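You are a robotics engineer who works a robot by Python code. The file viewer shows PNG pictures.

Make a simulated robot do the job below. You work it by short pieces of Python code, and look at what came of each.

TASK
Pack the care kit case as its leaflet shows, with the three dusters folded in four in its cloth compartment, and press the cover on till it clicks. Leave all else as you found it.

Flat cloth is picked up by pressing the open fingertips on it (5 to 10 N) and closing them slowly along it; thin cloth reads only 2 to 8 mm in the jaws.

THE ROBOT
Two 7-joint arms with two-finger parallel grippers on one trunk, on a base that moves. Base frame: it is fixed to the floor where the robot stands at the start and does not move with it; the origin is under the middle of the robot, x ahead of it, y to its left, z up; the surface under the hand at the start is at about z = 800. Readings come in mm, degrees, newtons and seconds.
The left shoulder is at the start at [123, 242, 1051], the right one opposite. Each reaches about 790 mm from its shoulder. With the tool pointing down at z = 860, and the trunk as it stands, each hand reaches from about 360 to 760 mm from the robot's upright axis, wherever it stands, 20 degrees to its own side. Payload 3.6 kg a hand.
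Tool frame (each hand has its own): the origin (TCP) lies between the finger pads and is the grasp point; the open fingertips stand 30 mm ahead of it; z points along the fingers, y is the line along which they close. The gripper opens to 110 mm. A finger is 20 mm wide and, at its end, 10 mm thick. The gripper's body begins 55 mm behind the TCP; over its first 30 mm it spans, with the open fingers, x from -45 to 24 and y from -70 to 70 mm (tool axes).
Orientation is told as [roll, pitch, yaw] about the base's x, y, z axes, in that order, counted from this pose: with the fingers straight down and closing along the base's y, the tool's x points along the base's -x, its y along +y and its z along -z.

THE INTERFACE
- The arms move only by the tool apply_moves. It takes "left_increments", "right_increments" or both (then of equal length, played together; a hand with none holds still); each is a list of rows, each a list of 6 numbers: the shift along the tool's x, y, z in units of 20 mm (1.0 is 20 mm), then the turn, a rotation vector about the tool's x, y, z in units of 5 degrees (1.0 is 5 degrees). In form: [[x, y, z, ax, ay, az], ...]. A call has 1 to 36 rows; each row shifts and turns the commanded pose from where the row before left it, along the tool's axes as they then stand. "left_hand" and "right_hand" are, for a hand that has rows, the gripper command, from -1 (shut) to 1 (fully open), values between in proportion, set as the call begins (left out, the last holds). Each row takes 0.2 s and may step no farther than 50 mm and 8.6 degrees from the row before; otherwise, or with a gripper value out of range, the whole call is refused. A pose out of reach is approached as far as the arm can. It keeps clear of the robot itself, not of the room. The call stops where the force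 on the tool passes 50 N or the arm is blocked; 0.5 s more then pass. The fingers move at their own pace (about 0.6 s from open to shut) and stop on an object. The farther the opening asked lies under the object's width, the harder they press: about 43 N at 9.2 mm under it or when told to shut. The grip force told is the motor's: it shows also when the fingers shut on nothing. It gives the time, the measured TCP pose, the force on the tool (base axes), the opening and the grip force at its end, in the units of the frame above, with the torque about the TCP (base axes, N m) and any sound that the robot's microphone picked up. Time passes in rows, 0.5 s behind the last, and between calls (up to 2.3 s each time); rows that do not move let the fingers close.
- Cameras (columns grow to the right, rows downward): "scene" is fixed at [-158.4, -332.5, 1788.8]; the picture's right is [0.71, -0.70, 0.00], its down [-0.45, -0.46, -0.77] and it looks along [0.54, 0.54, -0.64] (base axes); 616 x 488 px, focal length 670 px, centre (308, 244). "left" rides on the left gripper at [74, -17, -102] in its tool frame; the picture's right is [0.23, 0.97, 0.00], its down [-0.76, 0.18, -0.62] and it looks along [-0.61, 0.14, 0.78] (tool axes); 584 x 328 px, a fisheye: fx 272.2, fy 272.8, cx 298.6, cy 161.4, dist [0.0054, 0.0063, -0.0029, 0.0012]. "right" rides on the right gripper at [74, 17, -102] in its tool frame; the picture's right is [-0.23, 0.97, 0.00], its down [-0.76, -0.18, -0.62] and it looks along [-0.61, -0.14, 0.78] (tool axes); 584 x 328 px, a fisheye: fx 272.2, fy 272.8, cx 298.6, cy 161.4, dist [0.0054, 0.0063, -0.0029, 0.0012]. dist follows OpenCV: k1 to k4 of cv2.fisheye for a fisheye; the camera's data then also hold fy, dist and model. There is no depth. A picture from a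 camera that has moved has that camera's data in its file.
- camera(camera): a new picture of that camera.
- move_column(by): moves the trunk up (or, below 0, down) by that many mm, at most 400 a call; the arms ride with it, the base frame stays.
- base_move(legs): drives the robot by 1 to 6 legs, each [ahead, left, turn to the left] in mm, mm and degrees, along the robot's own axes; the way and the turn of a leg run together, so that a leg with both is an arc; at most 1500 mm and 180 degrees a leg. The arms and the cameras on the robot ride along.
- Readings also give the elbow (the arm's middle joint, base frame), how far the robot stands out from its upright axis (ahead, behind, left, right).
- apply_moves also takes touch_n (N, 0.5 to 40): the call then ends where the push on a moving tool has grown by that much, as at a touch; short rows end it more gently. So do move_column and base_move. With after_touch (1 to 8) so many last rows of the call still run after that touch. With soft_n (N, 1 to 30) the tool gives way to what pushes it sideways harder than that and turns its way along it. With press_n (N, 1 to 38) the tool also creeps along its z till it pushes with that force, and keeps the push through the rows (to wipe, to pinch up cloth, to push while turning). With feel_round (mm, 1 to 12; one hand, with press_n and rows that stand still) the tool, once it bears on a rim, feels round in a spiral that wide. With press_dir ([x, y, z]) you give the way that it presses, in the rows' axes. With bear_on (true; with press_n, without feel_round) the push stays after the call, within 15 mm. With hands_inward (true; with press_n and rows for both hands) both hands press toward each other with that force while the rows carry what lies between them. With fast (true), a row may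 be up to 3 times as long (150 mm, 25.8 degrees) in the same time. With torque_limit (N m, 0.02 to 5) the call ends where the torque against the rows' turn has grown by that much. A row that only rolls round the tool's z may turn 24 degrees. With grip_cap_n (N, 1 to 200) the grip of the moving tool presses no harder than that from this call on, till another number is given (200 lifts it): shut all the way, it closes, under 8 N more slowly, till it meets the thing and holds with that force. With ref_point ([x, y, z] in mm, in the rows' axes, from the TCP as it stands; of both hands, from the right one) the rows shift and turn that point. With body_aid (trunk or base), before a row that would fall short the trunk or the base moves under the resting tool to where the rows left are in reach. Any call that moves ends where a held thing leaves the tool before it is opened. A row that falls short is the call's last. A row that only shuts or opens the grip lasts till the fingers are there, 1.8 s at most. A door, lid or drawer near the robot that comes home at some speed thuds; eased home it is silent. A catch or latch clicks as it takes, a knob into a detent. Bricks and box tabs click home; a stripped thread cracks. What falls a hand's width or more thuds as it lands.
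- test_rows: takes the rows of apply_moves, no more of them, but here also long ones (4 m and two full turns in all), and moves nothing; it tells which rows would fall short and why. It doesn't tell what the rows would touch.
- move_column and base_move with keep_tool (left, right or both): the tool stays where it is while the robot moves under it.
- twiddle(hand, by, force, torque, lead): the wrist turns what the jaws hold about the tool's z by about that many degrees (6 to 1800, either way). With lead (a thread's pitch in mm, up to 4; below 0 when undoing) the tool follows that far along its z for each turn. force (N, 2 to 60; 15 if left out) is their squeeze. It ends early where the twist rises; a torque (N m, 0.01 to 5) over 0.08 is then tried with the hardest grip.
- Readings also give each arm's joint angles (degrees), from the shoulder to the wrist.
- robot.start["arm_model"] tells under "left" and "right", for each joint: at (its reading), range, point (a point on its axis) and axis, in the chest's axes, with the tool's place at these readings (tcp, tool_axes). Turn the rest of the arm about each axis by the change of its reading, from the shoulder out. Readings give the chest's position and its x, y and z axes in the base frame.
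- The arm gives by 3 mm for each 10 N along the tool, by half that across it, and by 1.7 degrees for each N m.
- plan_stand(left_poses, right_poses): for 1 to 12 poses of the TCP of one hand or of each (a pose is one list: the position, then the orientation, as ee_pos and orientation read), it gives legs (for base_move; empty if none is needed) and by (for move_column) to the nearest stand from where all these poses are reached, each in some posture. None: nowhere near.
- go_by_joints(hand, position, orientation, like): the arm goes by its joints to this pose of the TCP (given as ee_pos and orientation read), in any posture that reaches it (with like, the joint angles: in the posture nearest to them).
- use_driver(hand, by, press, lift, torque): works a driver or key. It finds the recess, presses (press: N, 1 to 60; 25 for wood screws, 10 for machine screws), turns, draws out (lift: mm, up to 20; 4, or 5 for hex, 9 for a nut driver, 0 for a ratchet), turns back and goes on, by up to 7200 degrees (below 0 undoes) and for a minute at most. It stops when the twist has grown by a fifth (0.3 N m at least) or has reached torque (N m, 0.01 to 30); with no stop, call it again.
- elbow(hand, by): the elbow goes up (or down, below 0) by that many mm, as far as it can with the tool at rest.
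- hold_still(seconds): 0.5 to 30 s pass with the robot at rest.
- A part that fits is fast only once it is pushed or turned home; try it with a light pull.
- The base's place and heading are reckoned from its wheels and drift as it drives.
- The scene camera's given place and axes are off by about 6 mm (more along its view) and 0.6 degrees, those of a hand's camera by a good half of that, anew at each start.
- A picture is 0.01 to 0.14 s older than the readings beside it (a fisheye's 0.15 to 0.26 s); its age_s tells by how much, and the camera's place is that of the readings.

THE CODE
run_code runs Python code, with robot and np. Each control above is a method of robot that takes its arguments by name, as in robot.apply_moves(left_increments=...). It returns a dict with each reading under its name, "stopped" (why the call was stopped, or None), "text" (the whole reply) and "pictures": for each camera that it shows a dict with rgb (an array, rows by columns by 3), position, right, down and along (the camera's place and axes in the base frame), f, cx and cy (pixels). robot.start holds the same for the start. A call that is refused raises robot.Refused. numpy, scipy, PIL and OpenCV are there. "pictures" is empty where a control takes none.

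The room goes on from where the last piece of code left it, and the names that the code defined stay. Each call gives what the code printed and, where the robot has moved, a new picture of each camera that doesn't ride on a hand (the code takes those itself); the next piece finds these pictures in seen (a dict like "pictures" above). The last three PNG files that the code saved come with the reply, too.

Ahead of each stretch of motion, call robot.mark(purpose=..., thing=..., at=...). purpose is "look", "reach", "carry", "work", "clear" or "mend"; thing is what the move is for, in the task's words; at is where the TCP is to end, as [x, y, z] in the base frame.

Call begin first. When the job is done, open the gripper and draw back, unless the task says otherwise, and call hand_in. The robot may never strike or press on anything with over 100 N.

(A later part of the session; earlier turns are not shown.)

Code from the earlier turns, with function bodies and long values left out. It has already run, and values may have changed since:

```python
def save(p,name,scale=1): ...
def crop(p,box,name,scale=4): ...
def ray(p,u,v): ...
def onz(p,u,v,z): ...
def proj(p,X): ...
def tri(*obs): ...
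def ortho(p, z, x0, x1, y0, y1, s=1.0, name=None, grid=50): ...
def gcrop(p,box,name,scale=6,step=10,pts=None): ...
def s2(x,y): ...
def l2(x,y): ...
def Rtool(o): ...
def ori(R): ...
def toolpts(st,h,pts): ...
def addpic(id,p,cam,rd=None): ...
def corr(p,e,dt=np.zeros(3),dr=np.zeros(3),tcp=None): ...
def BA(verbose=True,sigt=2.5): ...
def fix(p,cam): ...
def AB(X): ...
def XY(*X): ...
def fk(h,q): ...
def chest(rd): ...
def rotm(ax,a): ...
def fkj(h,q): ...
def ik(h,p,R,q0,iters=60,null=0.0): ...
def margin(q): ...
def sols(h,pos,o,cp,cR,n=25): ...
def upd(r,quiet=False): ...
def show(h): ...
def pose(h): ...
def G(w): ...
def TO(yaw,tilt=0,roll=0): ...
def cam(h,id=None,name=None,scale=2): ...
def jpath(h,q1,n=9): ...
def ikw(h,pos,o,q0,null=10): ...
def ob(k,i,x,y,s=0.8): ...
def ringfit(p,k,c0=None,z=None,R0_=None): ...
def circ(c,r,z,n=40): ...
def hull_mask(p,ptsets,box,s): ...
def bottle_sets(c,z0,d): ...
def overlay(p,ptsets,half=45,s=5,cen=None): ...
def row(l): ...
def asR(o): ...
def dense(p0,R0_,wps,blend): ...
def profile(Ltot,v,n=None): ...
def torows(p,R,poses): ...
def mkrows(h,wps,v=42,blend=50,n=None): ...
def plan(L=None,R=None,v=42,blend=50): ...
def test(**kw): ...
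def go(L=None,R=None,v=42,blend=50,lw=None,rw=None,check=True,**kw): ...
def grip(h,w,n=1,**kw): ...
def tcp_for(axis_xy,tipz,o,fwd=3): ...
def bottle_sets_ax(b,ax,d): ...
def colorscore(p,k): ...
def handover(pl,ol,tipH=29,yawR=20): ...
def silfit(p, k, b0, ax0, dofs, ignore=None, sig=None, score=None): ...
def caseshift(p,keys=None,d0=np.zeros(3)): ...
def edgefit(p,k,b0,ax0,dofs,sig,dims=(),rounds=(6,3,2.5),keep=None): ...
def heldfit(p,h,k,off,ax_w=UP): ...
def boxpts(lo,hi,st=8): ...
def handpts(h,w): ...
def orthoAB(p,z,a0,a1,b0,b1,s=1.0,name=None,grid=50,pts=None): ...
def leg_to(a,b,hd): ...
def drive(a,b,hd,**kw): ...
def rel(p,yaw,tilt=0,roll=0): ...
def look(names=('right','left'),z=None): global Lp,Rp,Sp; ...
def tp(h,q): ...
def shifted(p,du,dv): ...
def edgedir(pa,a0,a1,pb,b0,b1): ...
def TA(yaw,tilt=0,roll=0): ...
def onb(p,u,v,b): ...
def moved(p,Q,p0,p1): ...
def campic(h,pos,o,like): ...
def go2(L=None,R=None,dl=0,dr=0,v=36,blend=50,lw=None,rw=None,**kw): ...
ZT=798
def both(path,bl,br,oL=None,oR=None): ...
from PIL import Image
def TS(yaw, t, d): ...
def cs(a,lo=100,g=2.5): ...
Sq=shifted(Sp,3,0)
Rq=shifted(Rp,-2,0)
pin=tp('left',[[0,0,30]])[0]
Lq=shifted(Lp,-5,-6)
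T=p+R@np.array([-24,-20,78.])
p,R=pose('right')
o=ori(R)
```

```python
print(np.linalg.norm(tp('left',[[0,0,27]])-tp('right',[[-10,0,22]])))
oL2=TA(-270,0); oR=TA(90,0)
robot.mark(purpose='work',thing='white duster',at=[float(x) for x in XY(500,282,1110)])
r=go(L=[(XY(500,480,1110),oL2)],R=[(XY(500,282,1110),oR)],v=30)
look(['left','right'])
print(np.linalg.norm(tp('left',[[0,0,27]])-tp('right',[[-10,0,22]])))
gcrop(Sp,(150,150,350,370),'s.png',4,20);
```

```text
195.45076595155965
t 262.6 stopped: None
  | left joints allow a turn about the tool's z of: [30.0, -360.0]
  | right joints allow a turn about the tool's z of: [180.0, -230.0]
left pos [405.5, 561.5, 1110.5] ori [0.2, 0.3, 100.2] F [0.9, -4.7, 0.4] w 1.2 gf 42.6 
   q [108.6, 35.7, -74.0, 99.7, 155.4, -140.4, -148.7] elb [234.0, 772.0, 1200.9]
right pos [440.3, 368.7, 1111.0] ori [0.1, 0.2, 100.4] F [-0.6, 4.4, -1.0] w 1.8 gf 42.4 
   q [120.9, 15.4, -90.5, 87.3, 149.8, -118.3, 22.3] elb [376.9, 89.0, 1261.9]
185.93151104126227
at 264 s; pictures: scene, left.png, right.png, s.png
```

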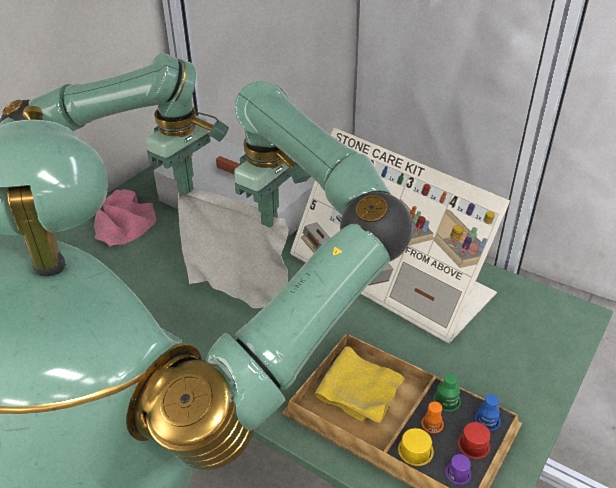

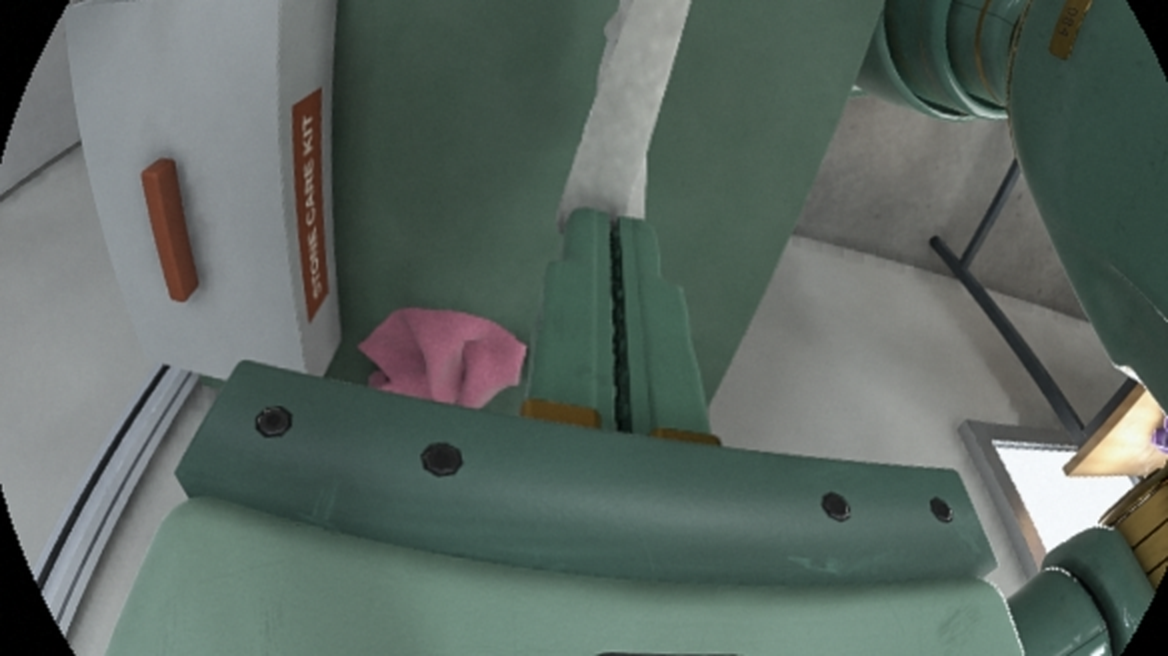

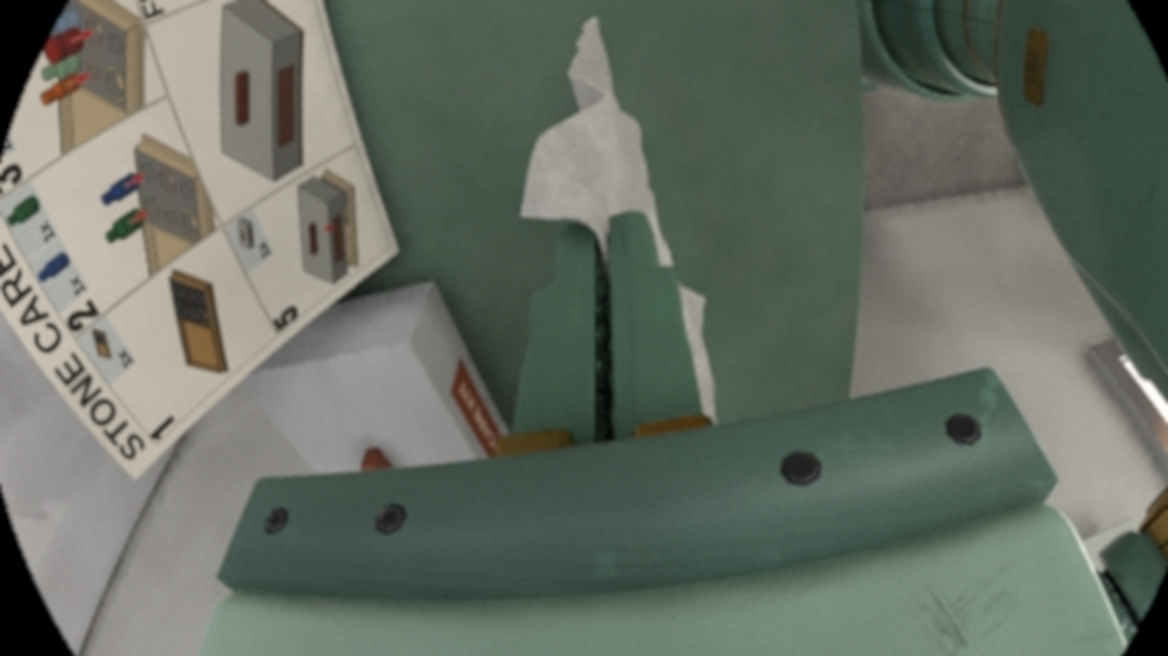

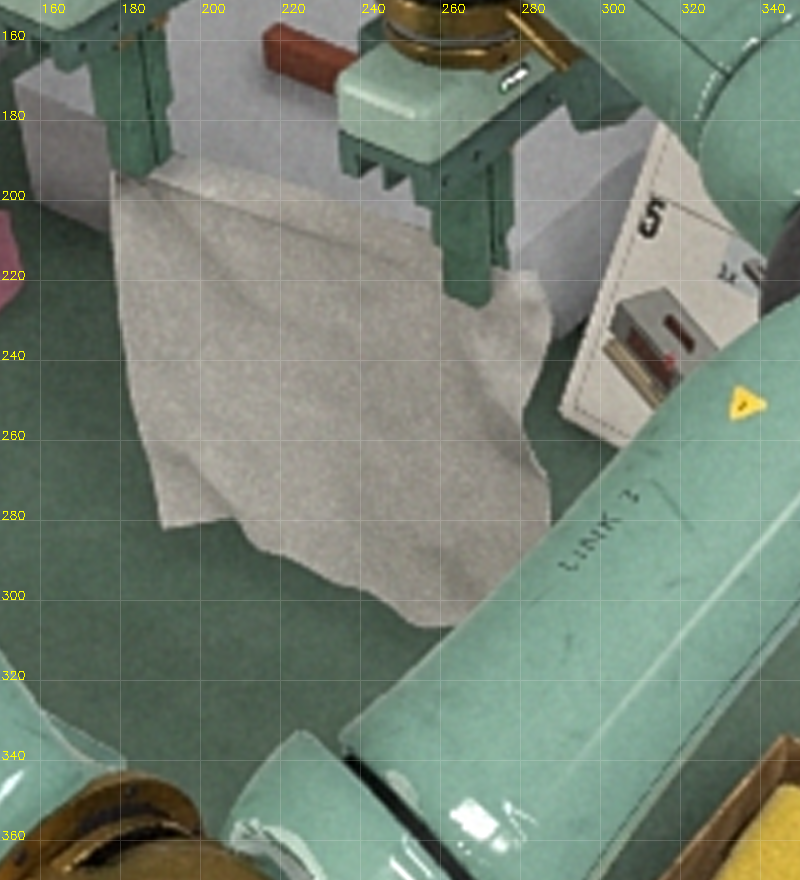

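```python
print(np.round(proj(Sp,tp('right',[[10,10,30],[-10,10,30]])),1),np.round(proj(Sp,tp('left',[[10,10,30],[-10,10,30]])),1))
Sq=shifted(Sp,2,1); Lq=shifted(Lp,2,0); Rq=shifted(Rp,-2,0)
for n,obs in [('TR',[(Sq,284,218),(Rq,261,108)]),('BL',[(Sq,191,282),(Rq,352.5,148.5)]),('TL',[(Sq,192,188),(Lq,279,110)])]:
    X,e=tri(*obs); print(n,AB(X),np.round(e,1))
for z in (850,860,870,880): print(z,AB(onz(Rq,297.5,9,z)))
print('strip edge left cam',[AB(onz(Lq,u/2,v/2,1082)) for u,v in [(558,222),(580,140),(597,80),(620,0),(645,215),(650,140),(690,0)]])
gcrop(Lp,(260,0,360,130),'l.png',7,10);gcrop(Rp,(240,0,370,220),'r.png',5,10);
```

```text
[[269.3 227.8]
 [260.  223.9]] [[184.3 191.7]
 [176.3 188.3]]
TR [ 516.4  265.7 1090.4] [0.6 0.6]
BL [457.4 459.3 884.5] [2.9 2.9]
TL [ 515.3  479.2 1072.1] [1.1 1.1]
850 [493.4 250.8 850. ]
860 [493.2 249.6 860. ]
870 [493.  248.5 870. ]
880 [492.8 247.4 880. ]
strip edge left cam [array([ 516. ,  473.6, 1082. ]), array([ 515.1,  450.1, 1082. ]), array([ 514.4,  434.4, 1082. ]), array([ 513.6,  414.7, 1082. ]), array([ 494.3,  466.4, 1082. ]), array([ 498.5,  446.1, 1082. ]), array([ 498.5,  410.6, 1082. ])]
at 264 s; pictures: l.png, r.png
```

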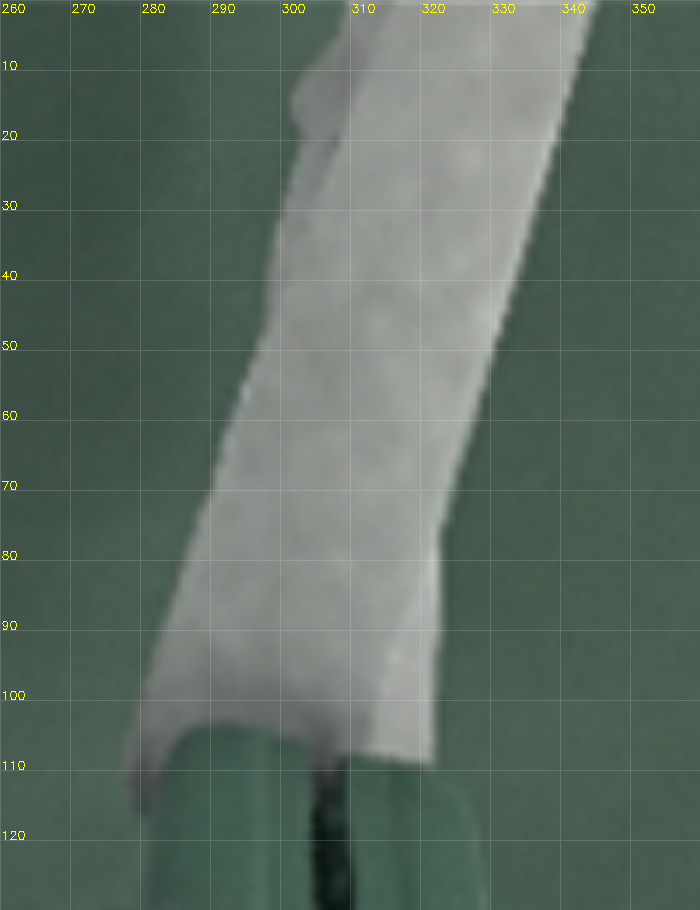

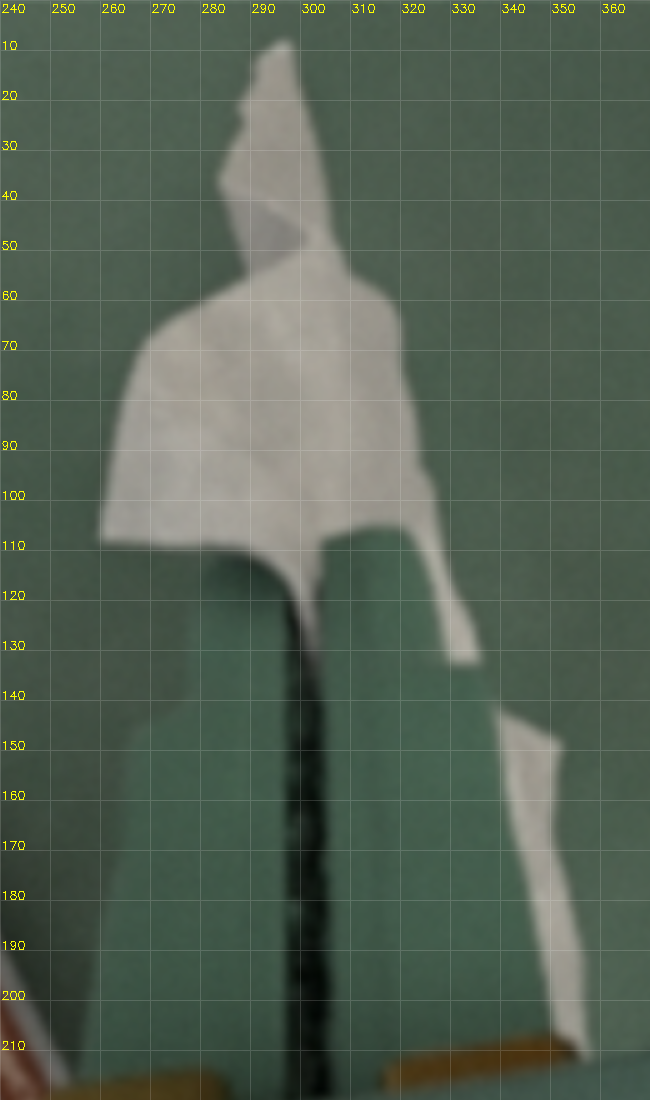

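```python
robot.mark(purpose='work',thing='white duster',at=[float(x) for x in XY(430,290,ZT+122)])
r=go(**both([(600,235),(557,178),(476,118),(385,77),(430,92)],485,291,oL2,oR),v=22,blend=35)
look(['left','right'])
gcrop(Sp,(130,220,330,400),'s.png',5,20);
```

```text
t 269.5 stopped: None
  | left joints allow a turn about the tool's z of: [40.0, -340.0]
  | right joints allow a turn about the tool's z of: [190.0, -230.0]
left pos [336.8, 554.7, 919.4] ori [-0.3, -0.4, 100.5] F [0.8, -3.3, 0.2] w 1.2 gf 43.0 
   q [74.1, 42.7, -68.3, 122.9, 122.0, -129.6, -147.8] elb [190.9, 797.0, 1053.1]
right pos [371.9, 362.5, 919.6] ori [0.2, -0.1, 100.3] F [-0.4, 2.8, -0.4] w 1.8 gf 43.1 
   q [100.0, 18.3, -97.6, 108.9, 118.1, -99.5, 31.0] elb [397.0, 76.0, 1147.0]
at 269 s; pictures: scene, left.png, right.png, s.png
```

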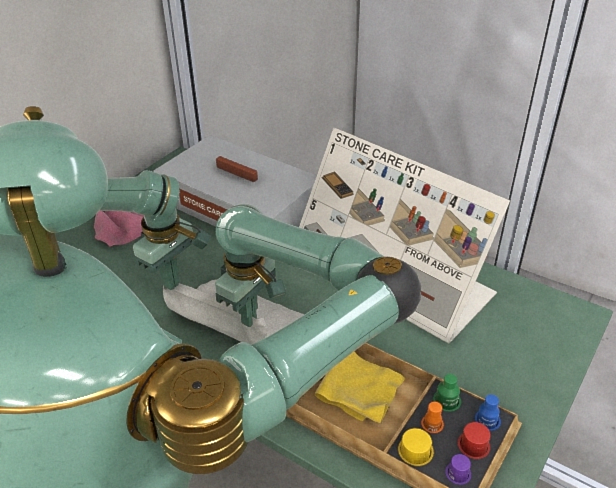

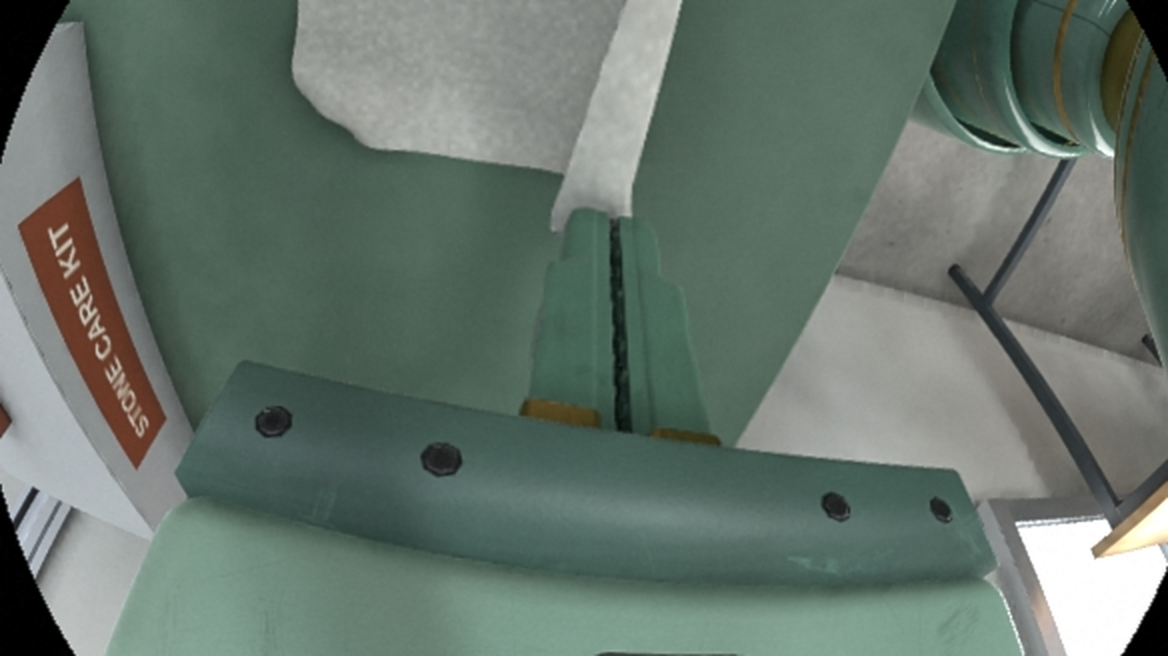

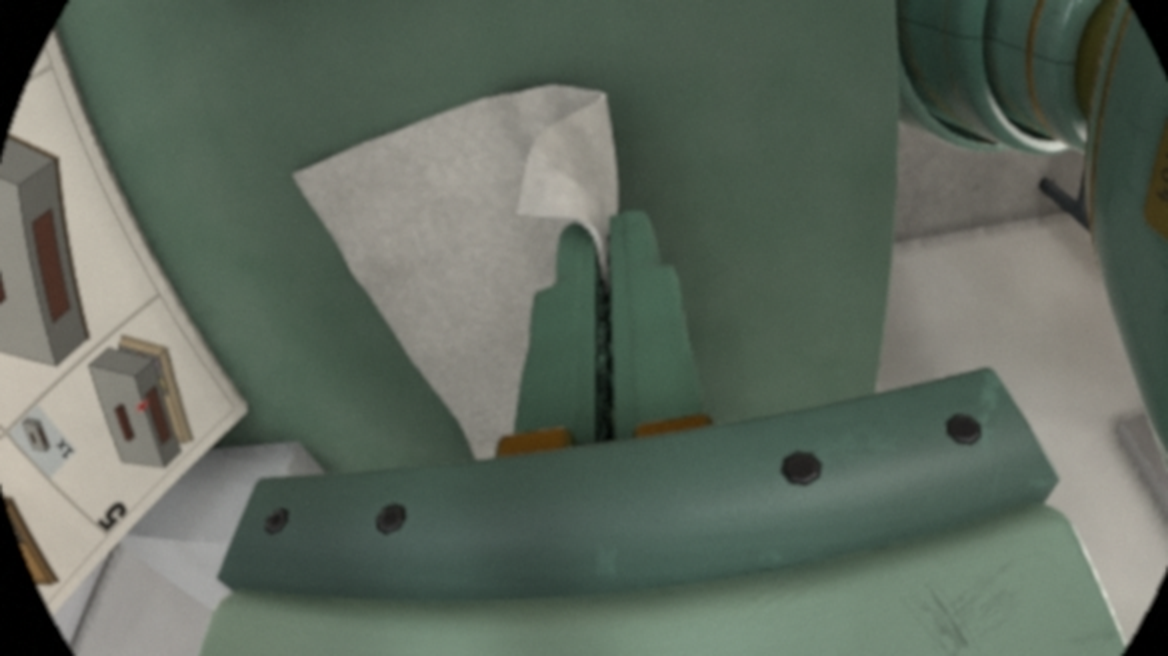

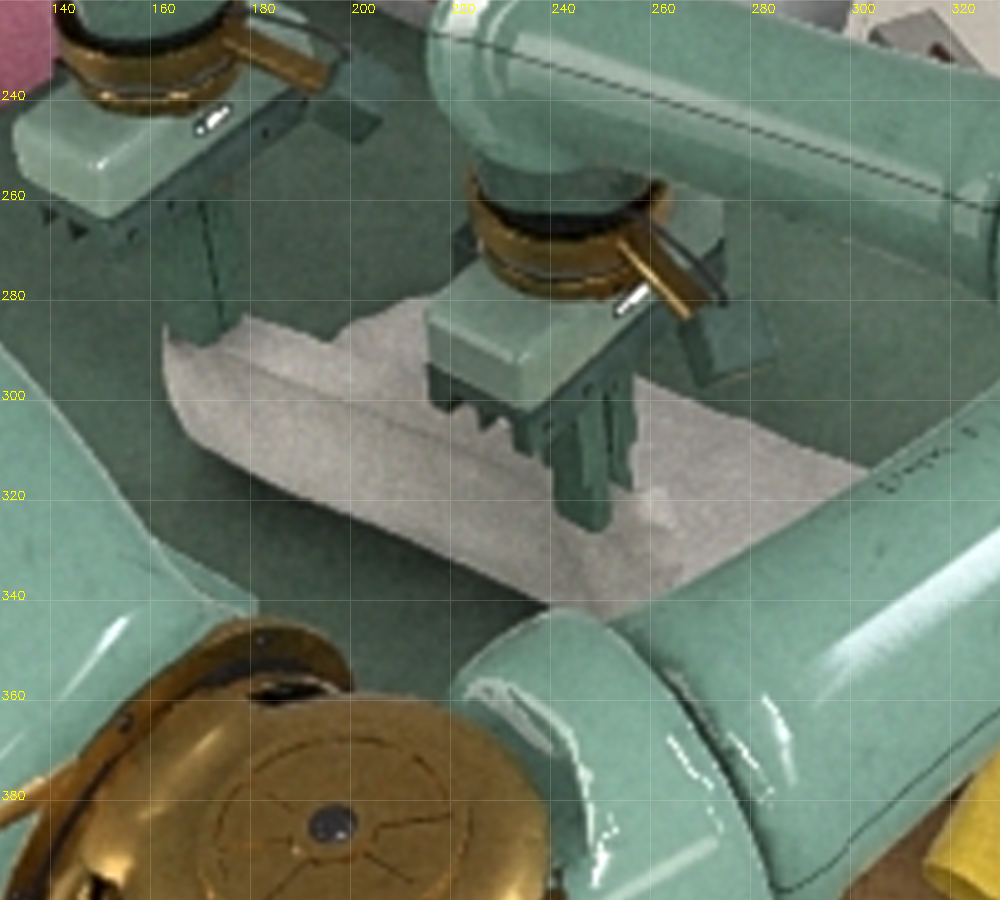

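```python
Lq=shifted(Lp,2,0); Rq=shifted(Rp,-2,0)
print('R',[AB(onz(Rq,u/2,v/2,800))[:2] for u,v in [(293,174),(350,268),(478,458),(480,99),(553,84)]])
print('L',[AB(onz(Lq,u/2,v/2,803))[:2] for u,v in [(298,0),(292,70),(350,130),(372,148),(560,175)]])
a=orthoAB(Lq,801,400,620,380,560,3,None,20); b=orthoAB(Rq,801,400,620,220,520,3,None,20)
Image.fromarray(np.hstack([a,b])).save('o.png')
test(**both([(375,95),(362,138),(362,100),(400,88)],484,292,oL2,oR))
```

```text
R [array([571.6, 266.8]), array([567. , 322.5]), array([557. , 478.3]), array([474.5, 262.4]), array([444.4, 264.2])]
L [array([572.1, 445.2]), array([573.9, 476.3]), array([544.2, 501.2]), array([533.3, 508.3]), array([448.8, 505.5])]
7 rows: every row is in reach
at 269 s; pictures: scene, o.png
```

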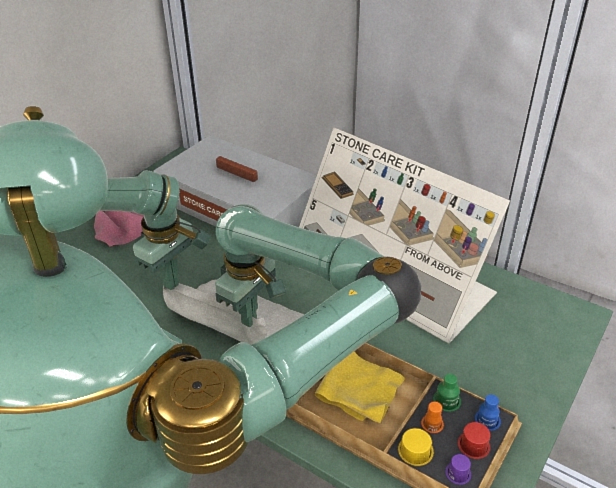

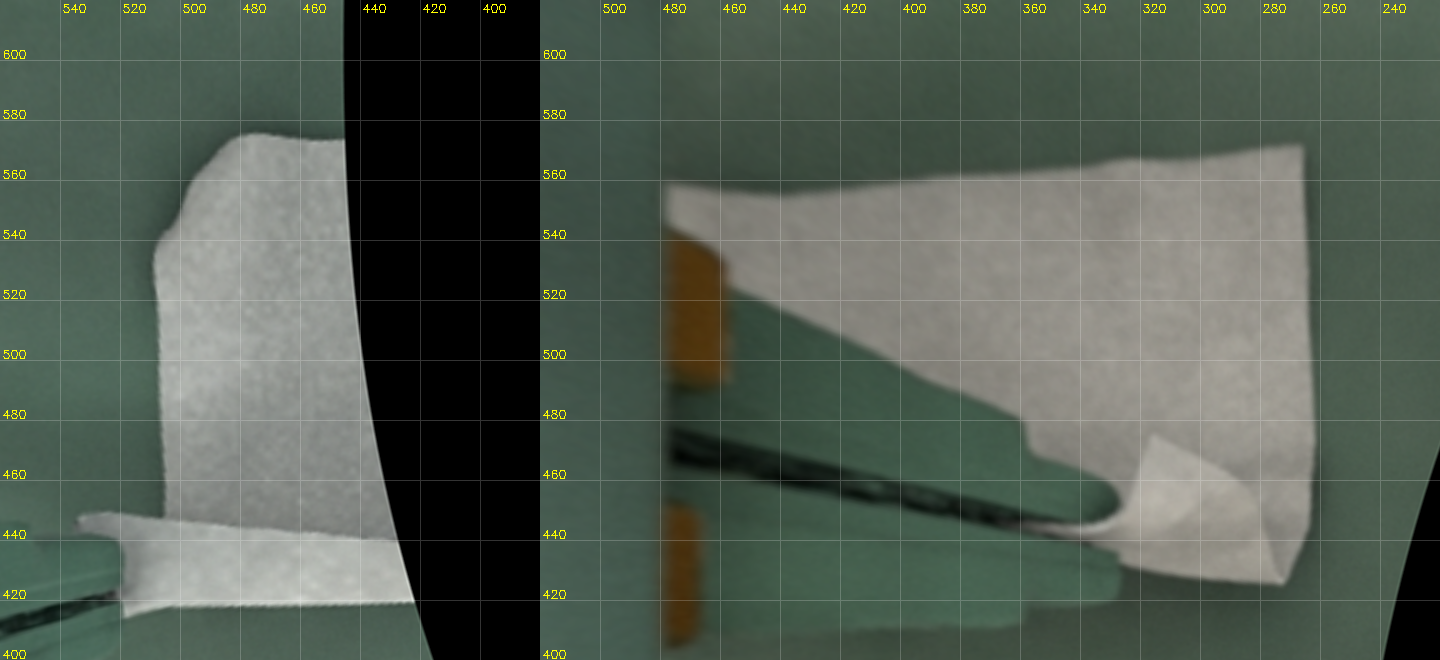

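```python
robot.mark(purpose='mend',thing='white duster',at=[float(x) for x in XY(360,292,ZT+160)])
r=go(**both([(380,92),(358,128)],484,292,oL2,oR),v=18,blend=25)
look(['left','right'])
```

```text
t 271.4 stopped: None
  | left joints allow a turn about the tool's z of: [60.0, -340.0]
  | right joints allow a turn about the tool's z of: [190.0, -250.0]
left pos [265.7, 541.8, 956.0] ori [0.0, 0.2, 100.0] F [0.8, -2.6, 0.3] w 1.2 gf 43.7 
   q [81.9, 47.0, -71.8, 138.8, 130.7, -127.8, -135.0] elb [185.0, 813.9, 1088.0]
right pos [300.0, 350.9, 955.9] ori [0.1, -0.2, 100.3] F [-0.2, 2.1, -0.8] w 1.8 gf 42.6 
   q [107.4, 17.7, -97.7, 123.5, 122.6, -97.7, 44.7] elb [394.8, 80.0, 1187.1]
at 271 s; pictures: scene, left.png, right.png
```

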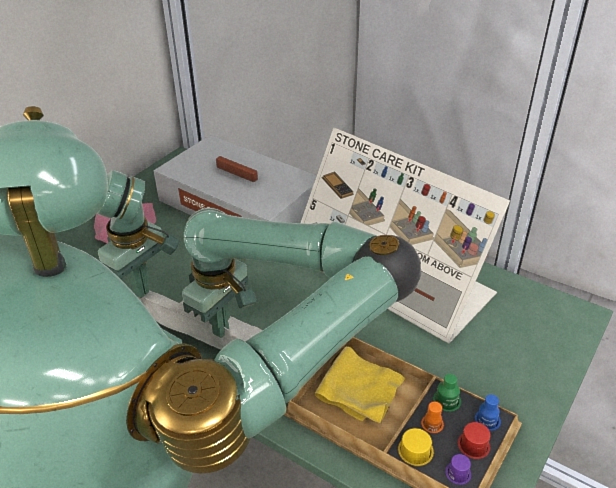

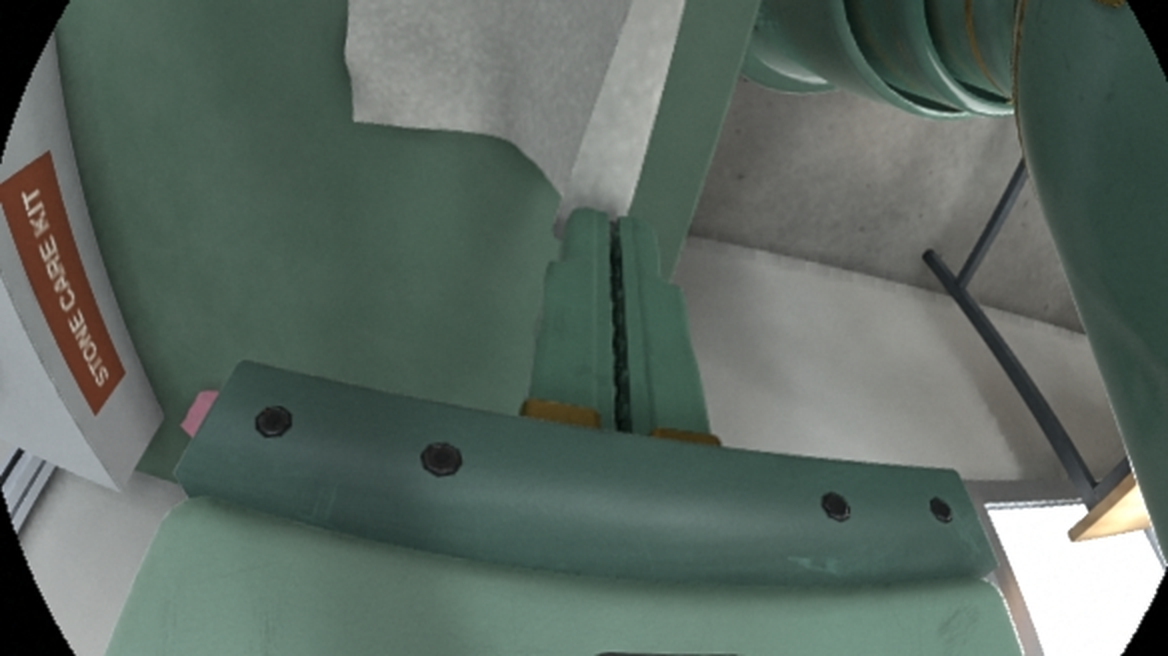

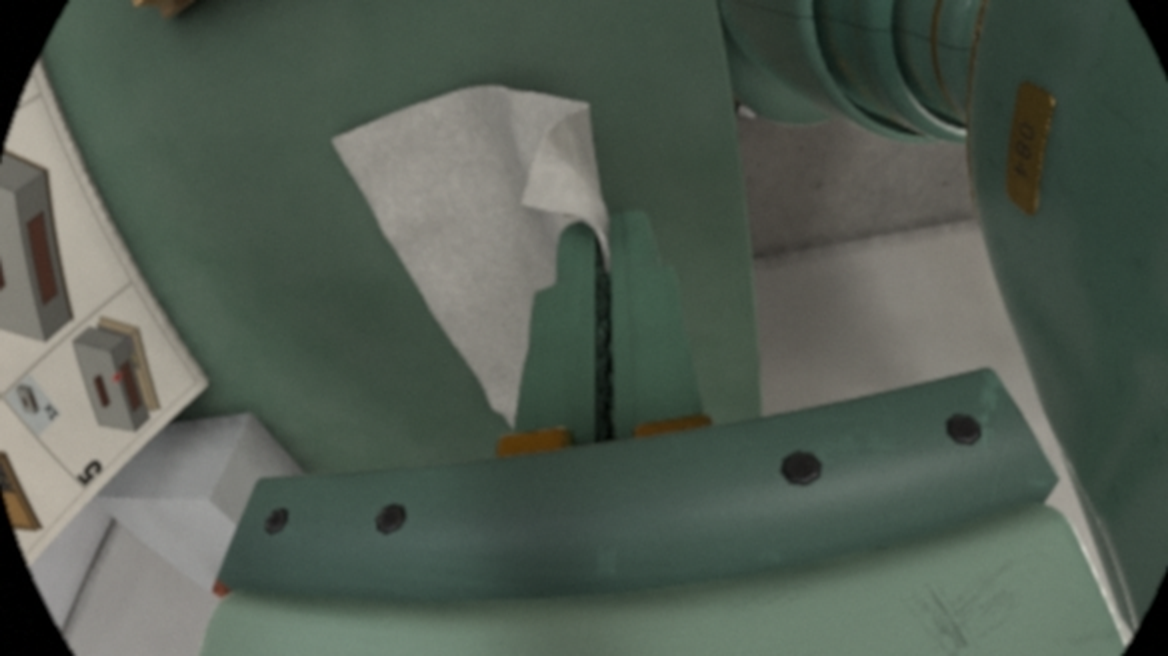

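```python
Lq=shifted(Lp,2,0); Rq=shifted(Rp,-2,0)
print('R',[AB(onz(Rq,u/2,v/2,800))[:2] for u,v in [(332,140),(514,428)]],'L',[AB(onz(Lq,u/2,v/2,800))[:2] for u,v in [(353,121),(349,0)]])
robot.mark(purpose='work',thing='white duster',at=[float(x) for x in XY(475,292,ZT+41)])
r=go(**both([(358,98),(385,88),(425,76)],488,295,oL2,oR),v=16,blend=20)
look(['left','right'])
```

```text
R [array([493. , 266.9]), array([468. , 495.6])] L [array([487.1, 509.5]), array([492.9, 447.3])]
t 273.7 stopped: None
  | left joints allow a turn about the tool's z of: [40.0, -340.0]
  | right joints allow a turn about the tool's z of: [190.0, -230.0]
left pos [330.7, 555.7, 903.8] ori [0.4, -0.3, 100.6] F [0.5, -1.4, 0.0] w 1.2 gf 42.7 
   q [70.7, 43.0, -67.8, 123.2, 119.2, -128.8, -148.9] elb [183.0, 796.9, 1042.1]
right pos [365.7, 366.1, 904.1] ori [-0.1, 0.2, 100.5] F [0.0, 1.4, -0.1] w 1.8 gf 43.0 
   q [99.1, 17.1, -99.8, 109.0, 115.2, -97.1, 31.4] elb [395.9, 82.9, 1143.1]
at 274 s; pictures: scene, left.png, right.png
```

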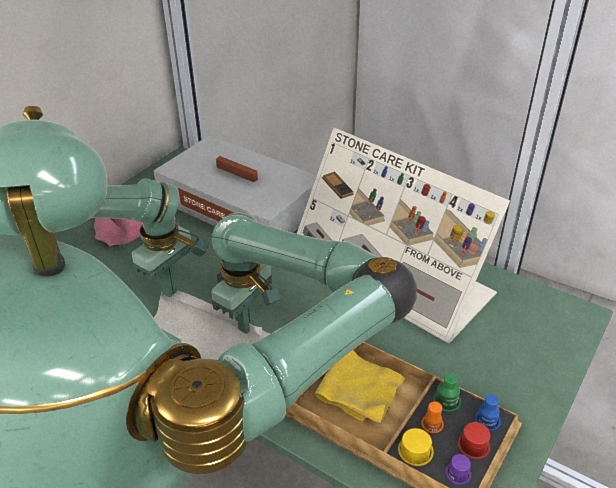

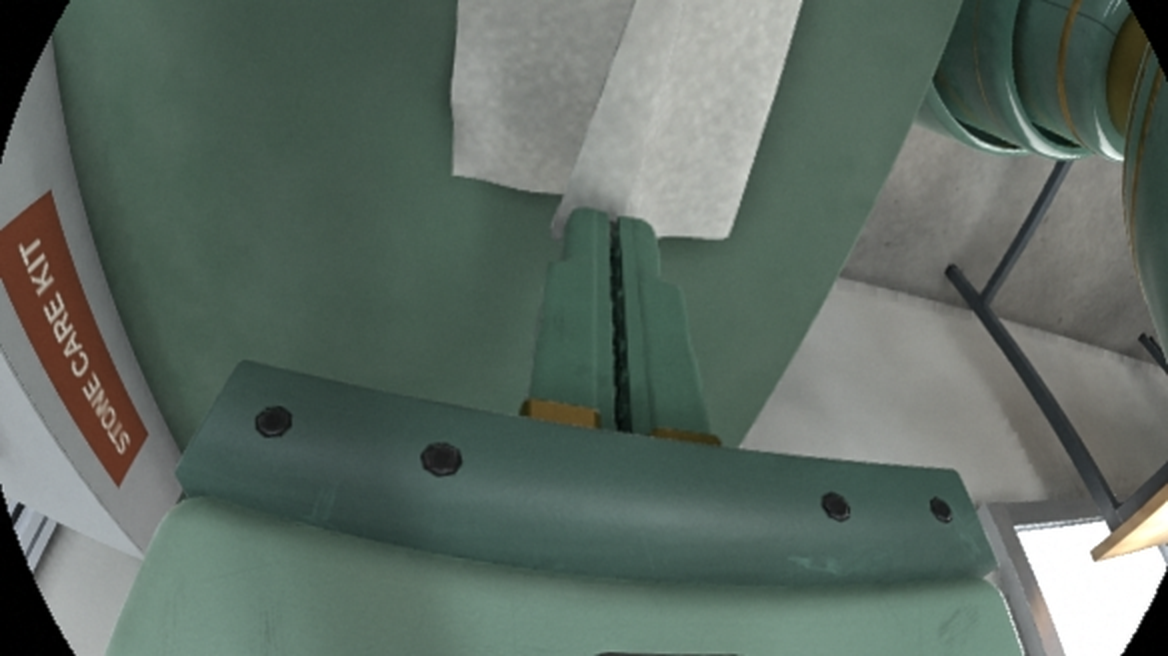

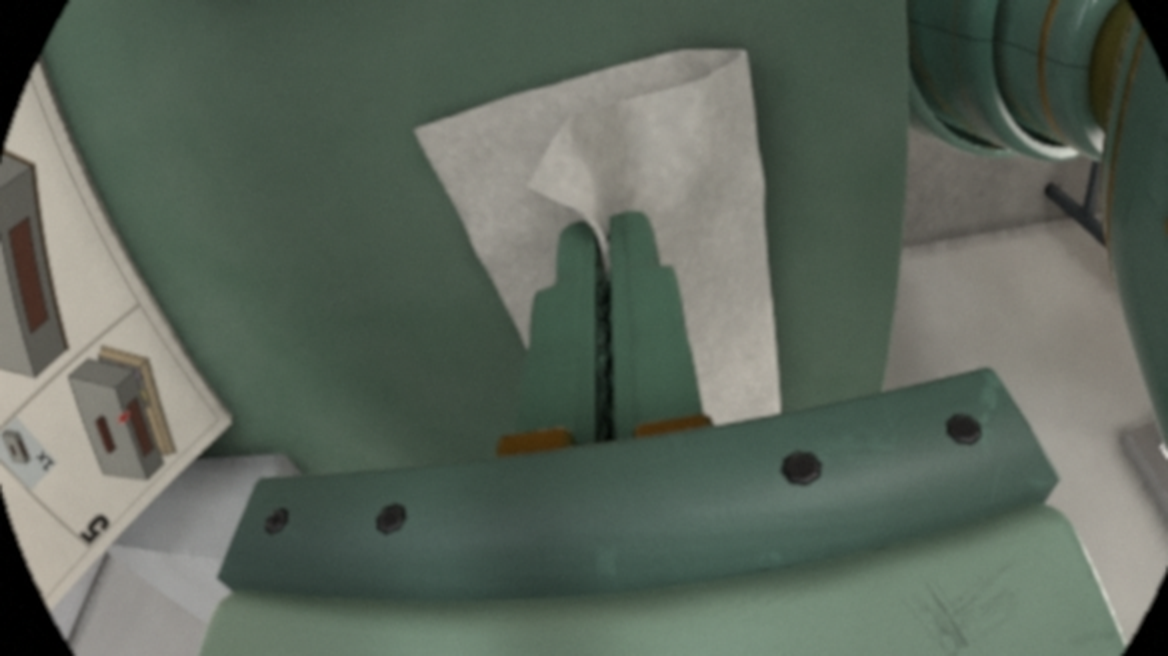

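```python
Lq=shifted(Lp,2,0); Rq=shifted(Rp,-2,0)
print('R far',[AB(onz(Rq,u/2,v/2,800))[:2] for u,v in [(414,129),(528,348),(686,49)]],'L far',[AB(onz(Lq,u/2,v/2,800))[:2] for u,v in [(454,175),(459,0),(562,194)]])
print('L top corner',AB(onz(Lq,553/2,236/2,870)),'R top corner',AB(onz(Rq,528/2,186/2,880)), AB(pose('left')[0]),AB(pose('right')[0]))
print('L side', [AB(onz(Lq,728/2,238/2,z)) for z in (820,835)], 'R side',[AB(onz(Rq,746/2,51/2,z)) for z in (810,825)])
```

```text
R far [array([494.7, 267.1]), array([483.2, 385. ]), array([387.3, 262.1])] L far [array([484.9, 510.5]), array([492.1, 439.9]), array([439.8, 510. ])]
L top corner [441.8 490.  870. ] R top corner [439.8 270.6 880. ] [424.7 487.6 903.8] [425.3 294.8 904.1]
L side [array([374. , 503.4, 820. ]), array([379.9, 496. , 835. ])] R side [array([367.6, 264.2, 810. ]), array([371.1, 260.8, 825. ])]
at 274 s; pictures: none, as the robot has not moved
```

```python
L=[(XY(a-2,b,ZT+30+h),oL2) for a,b,h in [(449,492,55),(464,495,28),(468,496,11)]]
Rr=[(XY(a+2,b-193,ZT+30+h),oR) for a,b,h in [(449,492,55),(464,495,28),(468,496,11)]]
r=go(L=L,R=Rr,v=16,blend=20)
look(['left','right'])
```

```text
t 275.7 stopped: None
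  | left joints allow a turn about the tool's z of: [10.0, -340.0]
  | right joints allow a turn about the tool's z of: [180.0, -200.0]
left pos [370.2, 571.7, 839.8] ori [-0.1, -0.1, 100.2] F [0.4, -1.4, 2.2] w 1.2 gf 43.1 
   q [60.2, 39.4, -62.9, 110.8, 104.4, -123.5, -165.1] elb [172.0, 780.0, 997.0]
right pos [407.9, 382.5, 838.9] ori [-0.3, -0.1, 100.2] F [0.3, 0.9, -0.3] w 1.8 gf 42.6 
   q [89.4, 13.9, -99.3, 94.6, 106.5, -94.5, 20.9] elb [390.9, 99.1, 1090.0]
at 276 s; pictures: scene, left.png, right.png
```

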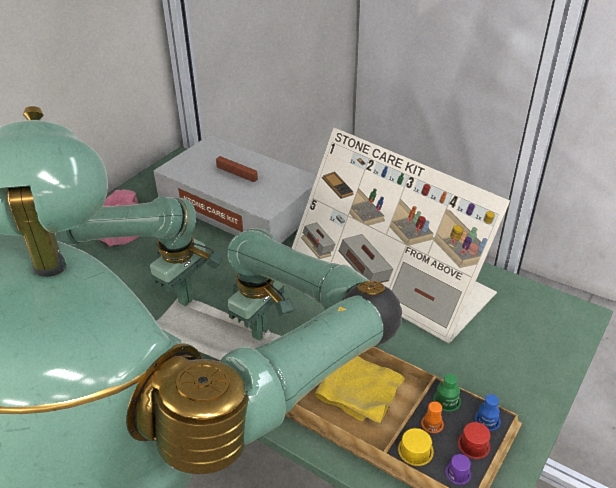

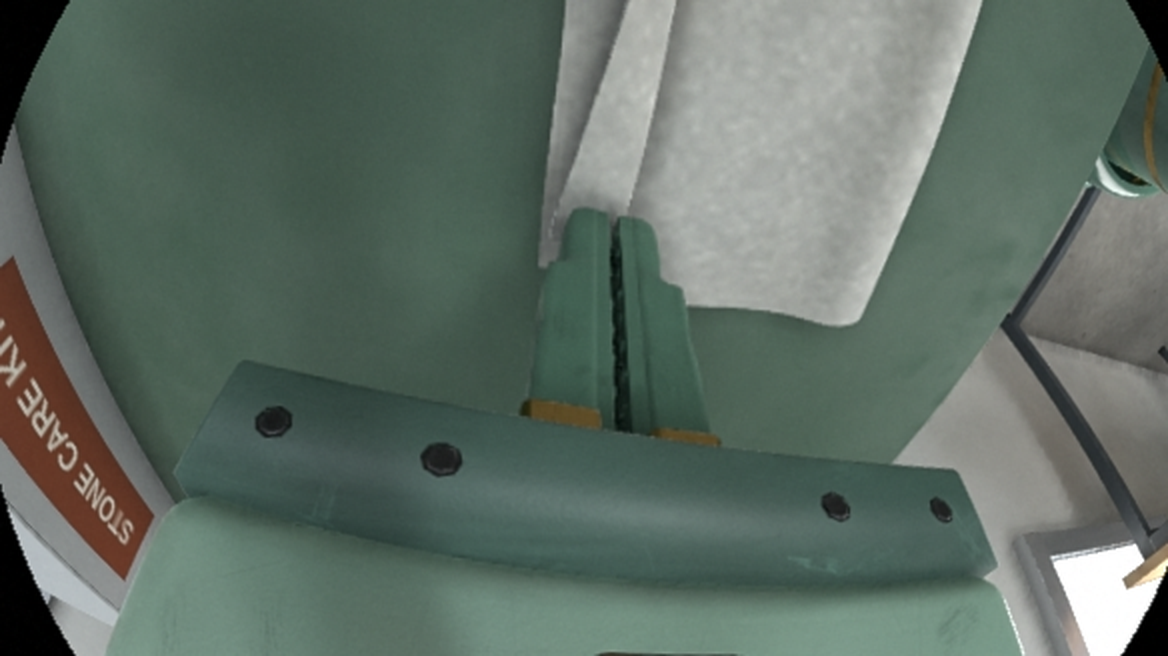

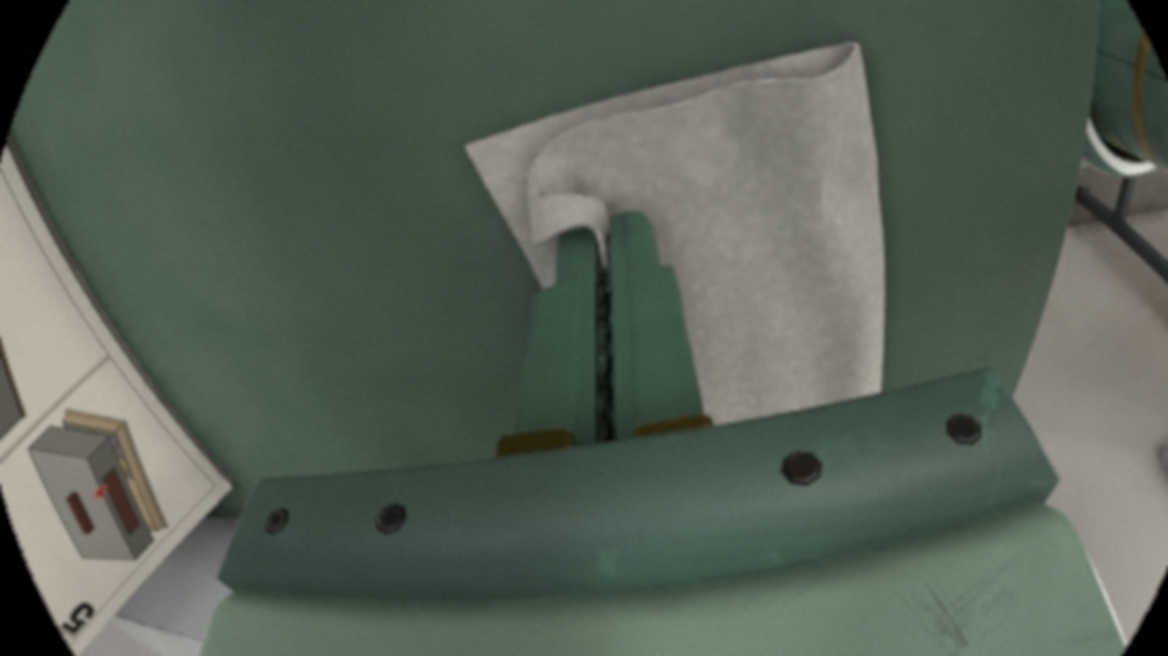

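```python
pl,Rl=pose('left'); pr,Rr_=pose('right')
robot.mark(purpose='clear',thing='white duster',at=[float(x) for x in pr+[0,0,55]])
rows=[[0]*6,[0,0,-0.05,0,0,0],[0,0,-0.3,0,0,0],[0,0,-0.6,0,0,0],[0,0,-0.9,0,0,0],[0,0,-0.9,0,0,0]]
r=upd(robot.apply_moves(left_increments=rows,right_increments=rows,left_hand=G(22),right_hand=G(22))); show('left'); show('right')
look(['left','right'])
Lq=shifted(Lp,2,0); Rq=shifted(Rp,-2,0)
a=orthoAB(Lq,803,340,540,400,560,3,None,20); b=orthoAB(Rq,803,340,540,220,520,3,None,20)
Image.fromarray(np.hstack([a,b])).save('o.png')
```

```text
t 277.6 stopped: None
  | left joints allow a turn about the tool's z of: [30.0, -350.0]
  | right joints allow a turn about the tool's z of: [190.0, -210.0]
left pos [369.8, 572.3, 894.5] ori [-0.3, 0.2, 100.2] F [0.4, -0.3, -0.1] w 22.2 gf 0.1 
   q [69.1, 41.4, -64.6, 114.5, 115.6, -127.6, -158.6] elb [186.0, 791.9, 1033.1]
right pos [407.2, 382.0, 894.4] ori [-0.3, -0.1, 100.1] F [0.5, -0.4, -0.1] w 21.9 gf 0.1 
   q [96.3, 14.9, -97.6, 98.2, 114.7, -98.3, 23.9] elb [395.9, 95.0, 1126.9]
at 278 s; pictures: scene, left.png, right.png, o.png
```

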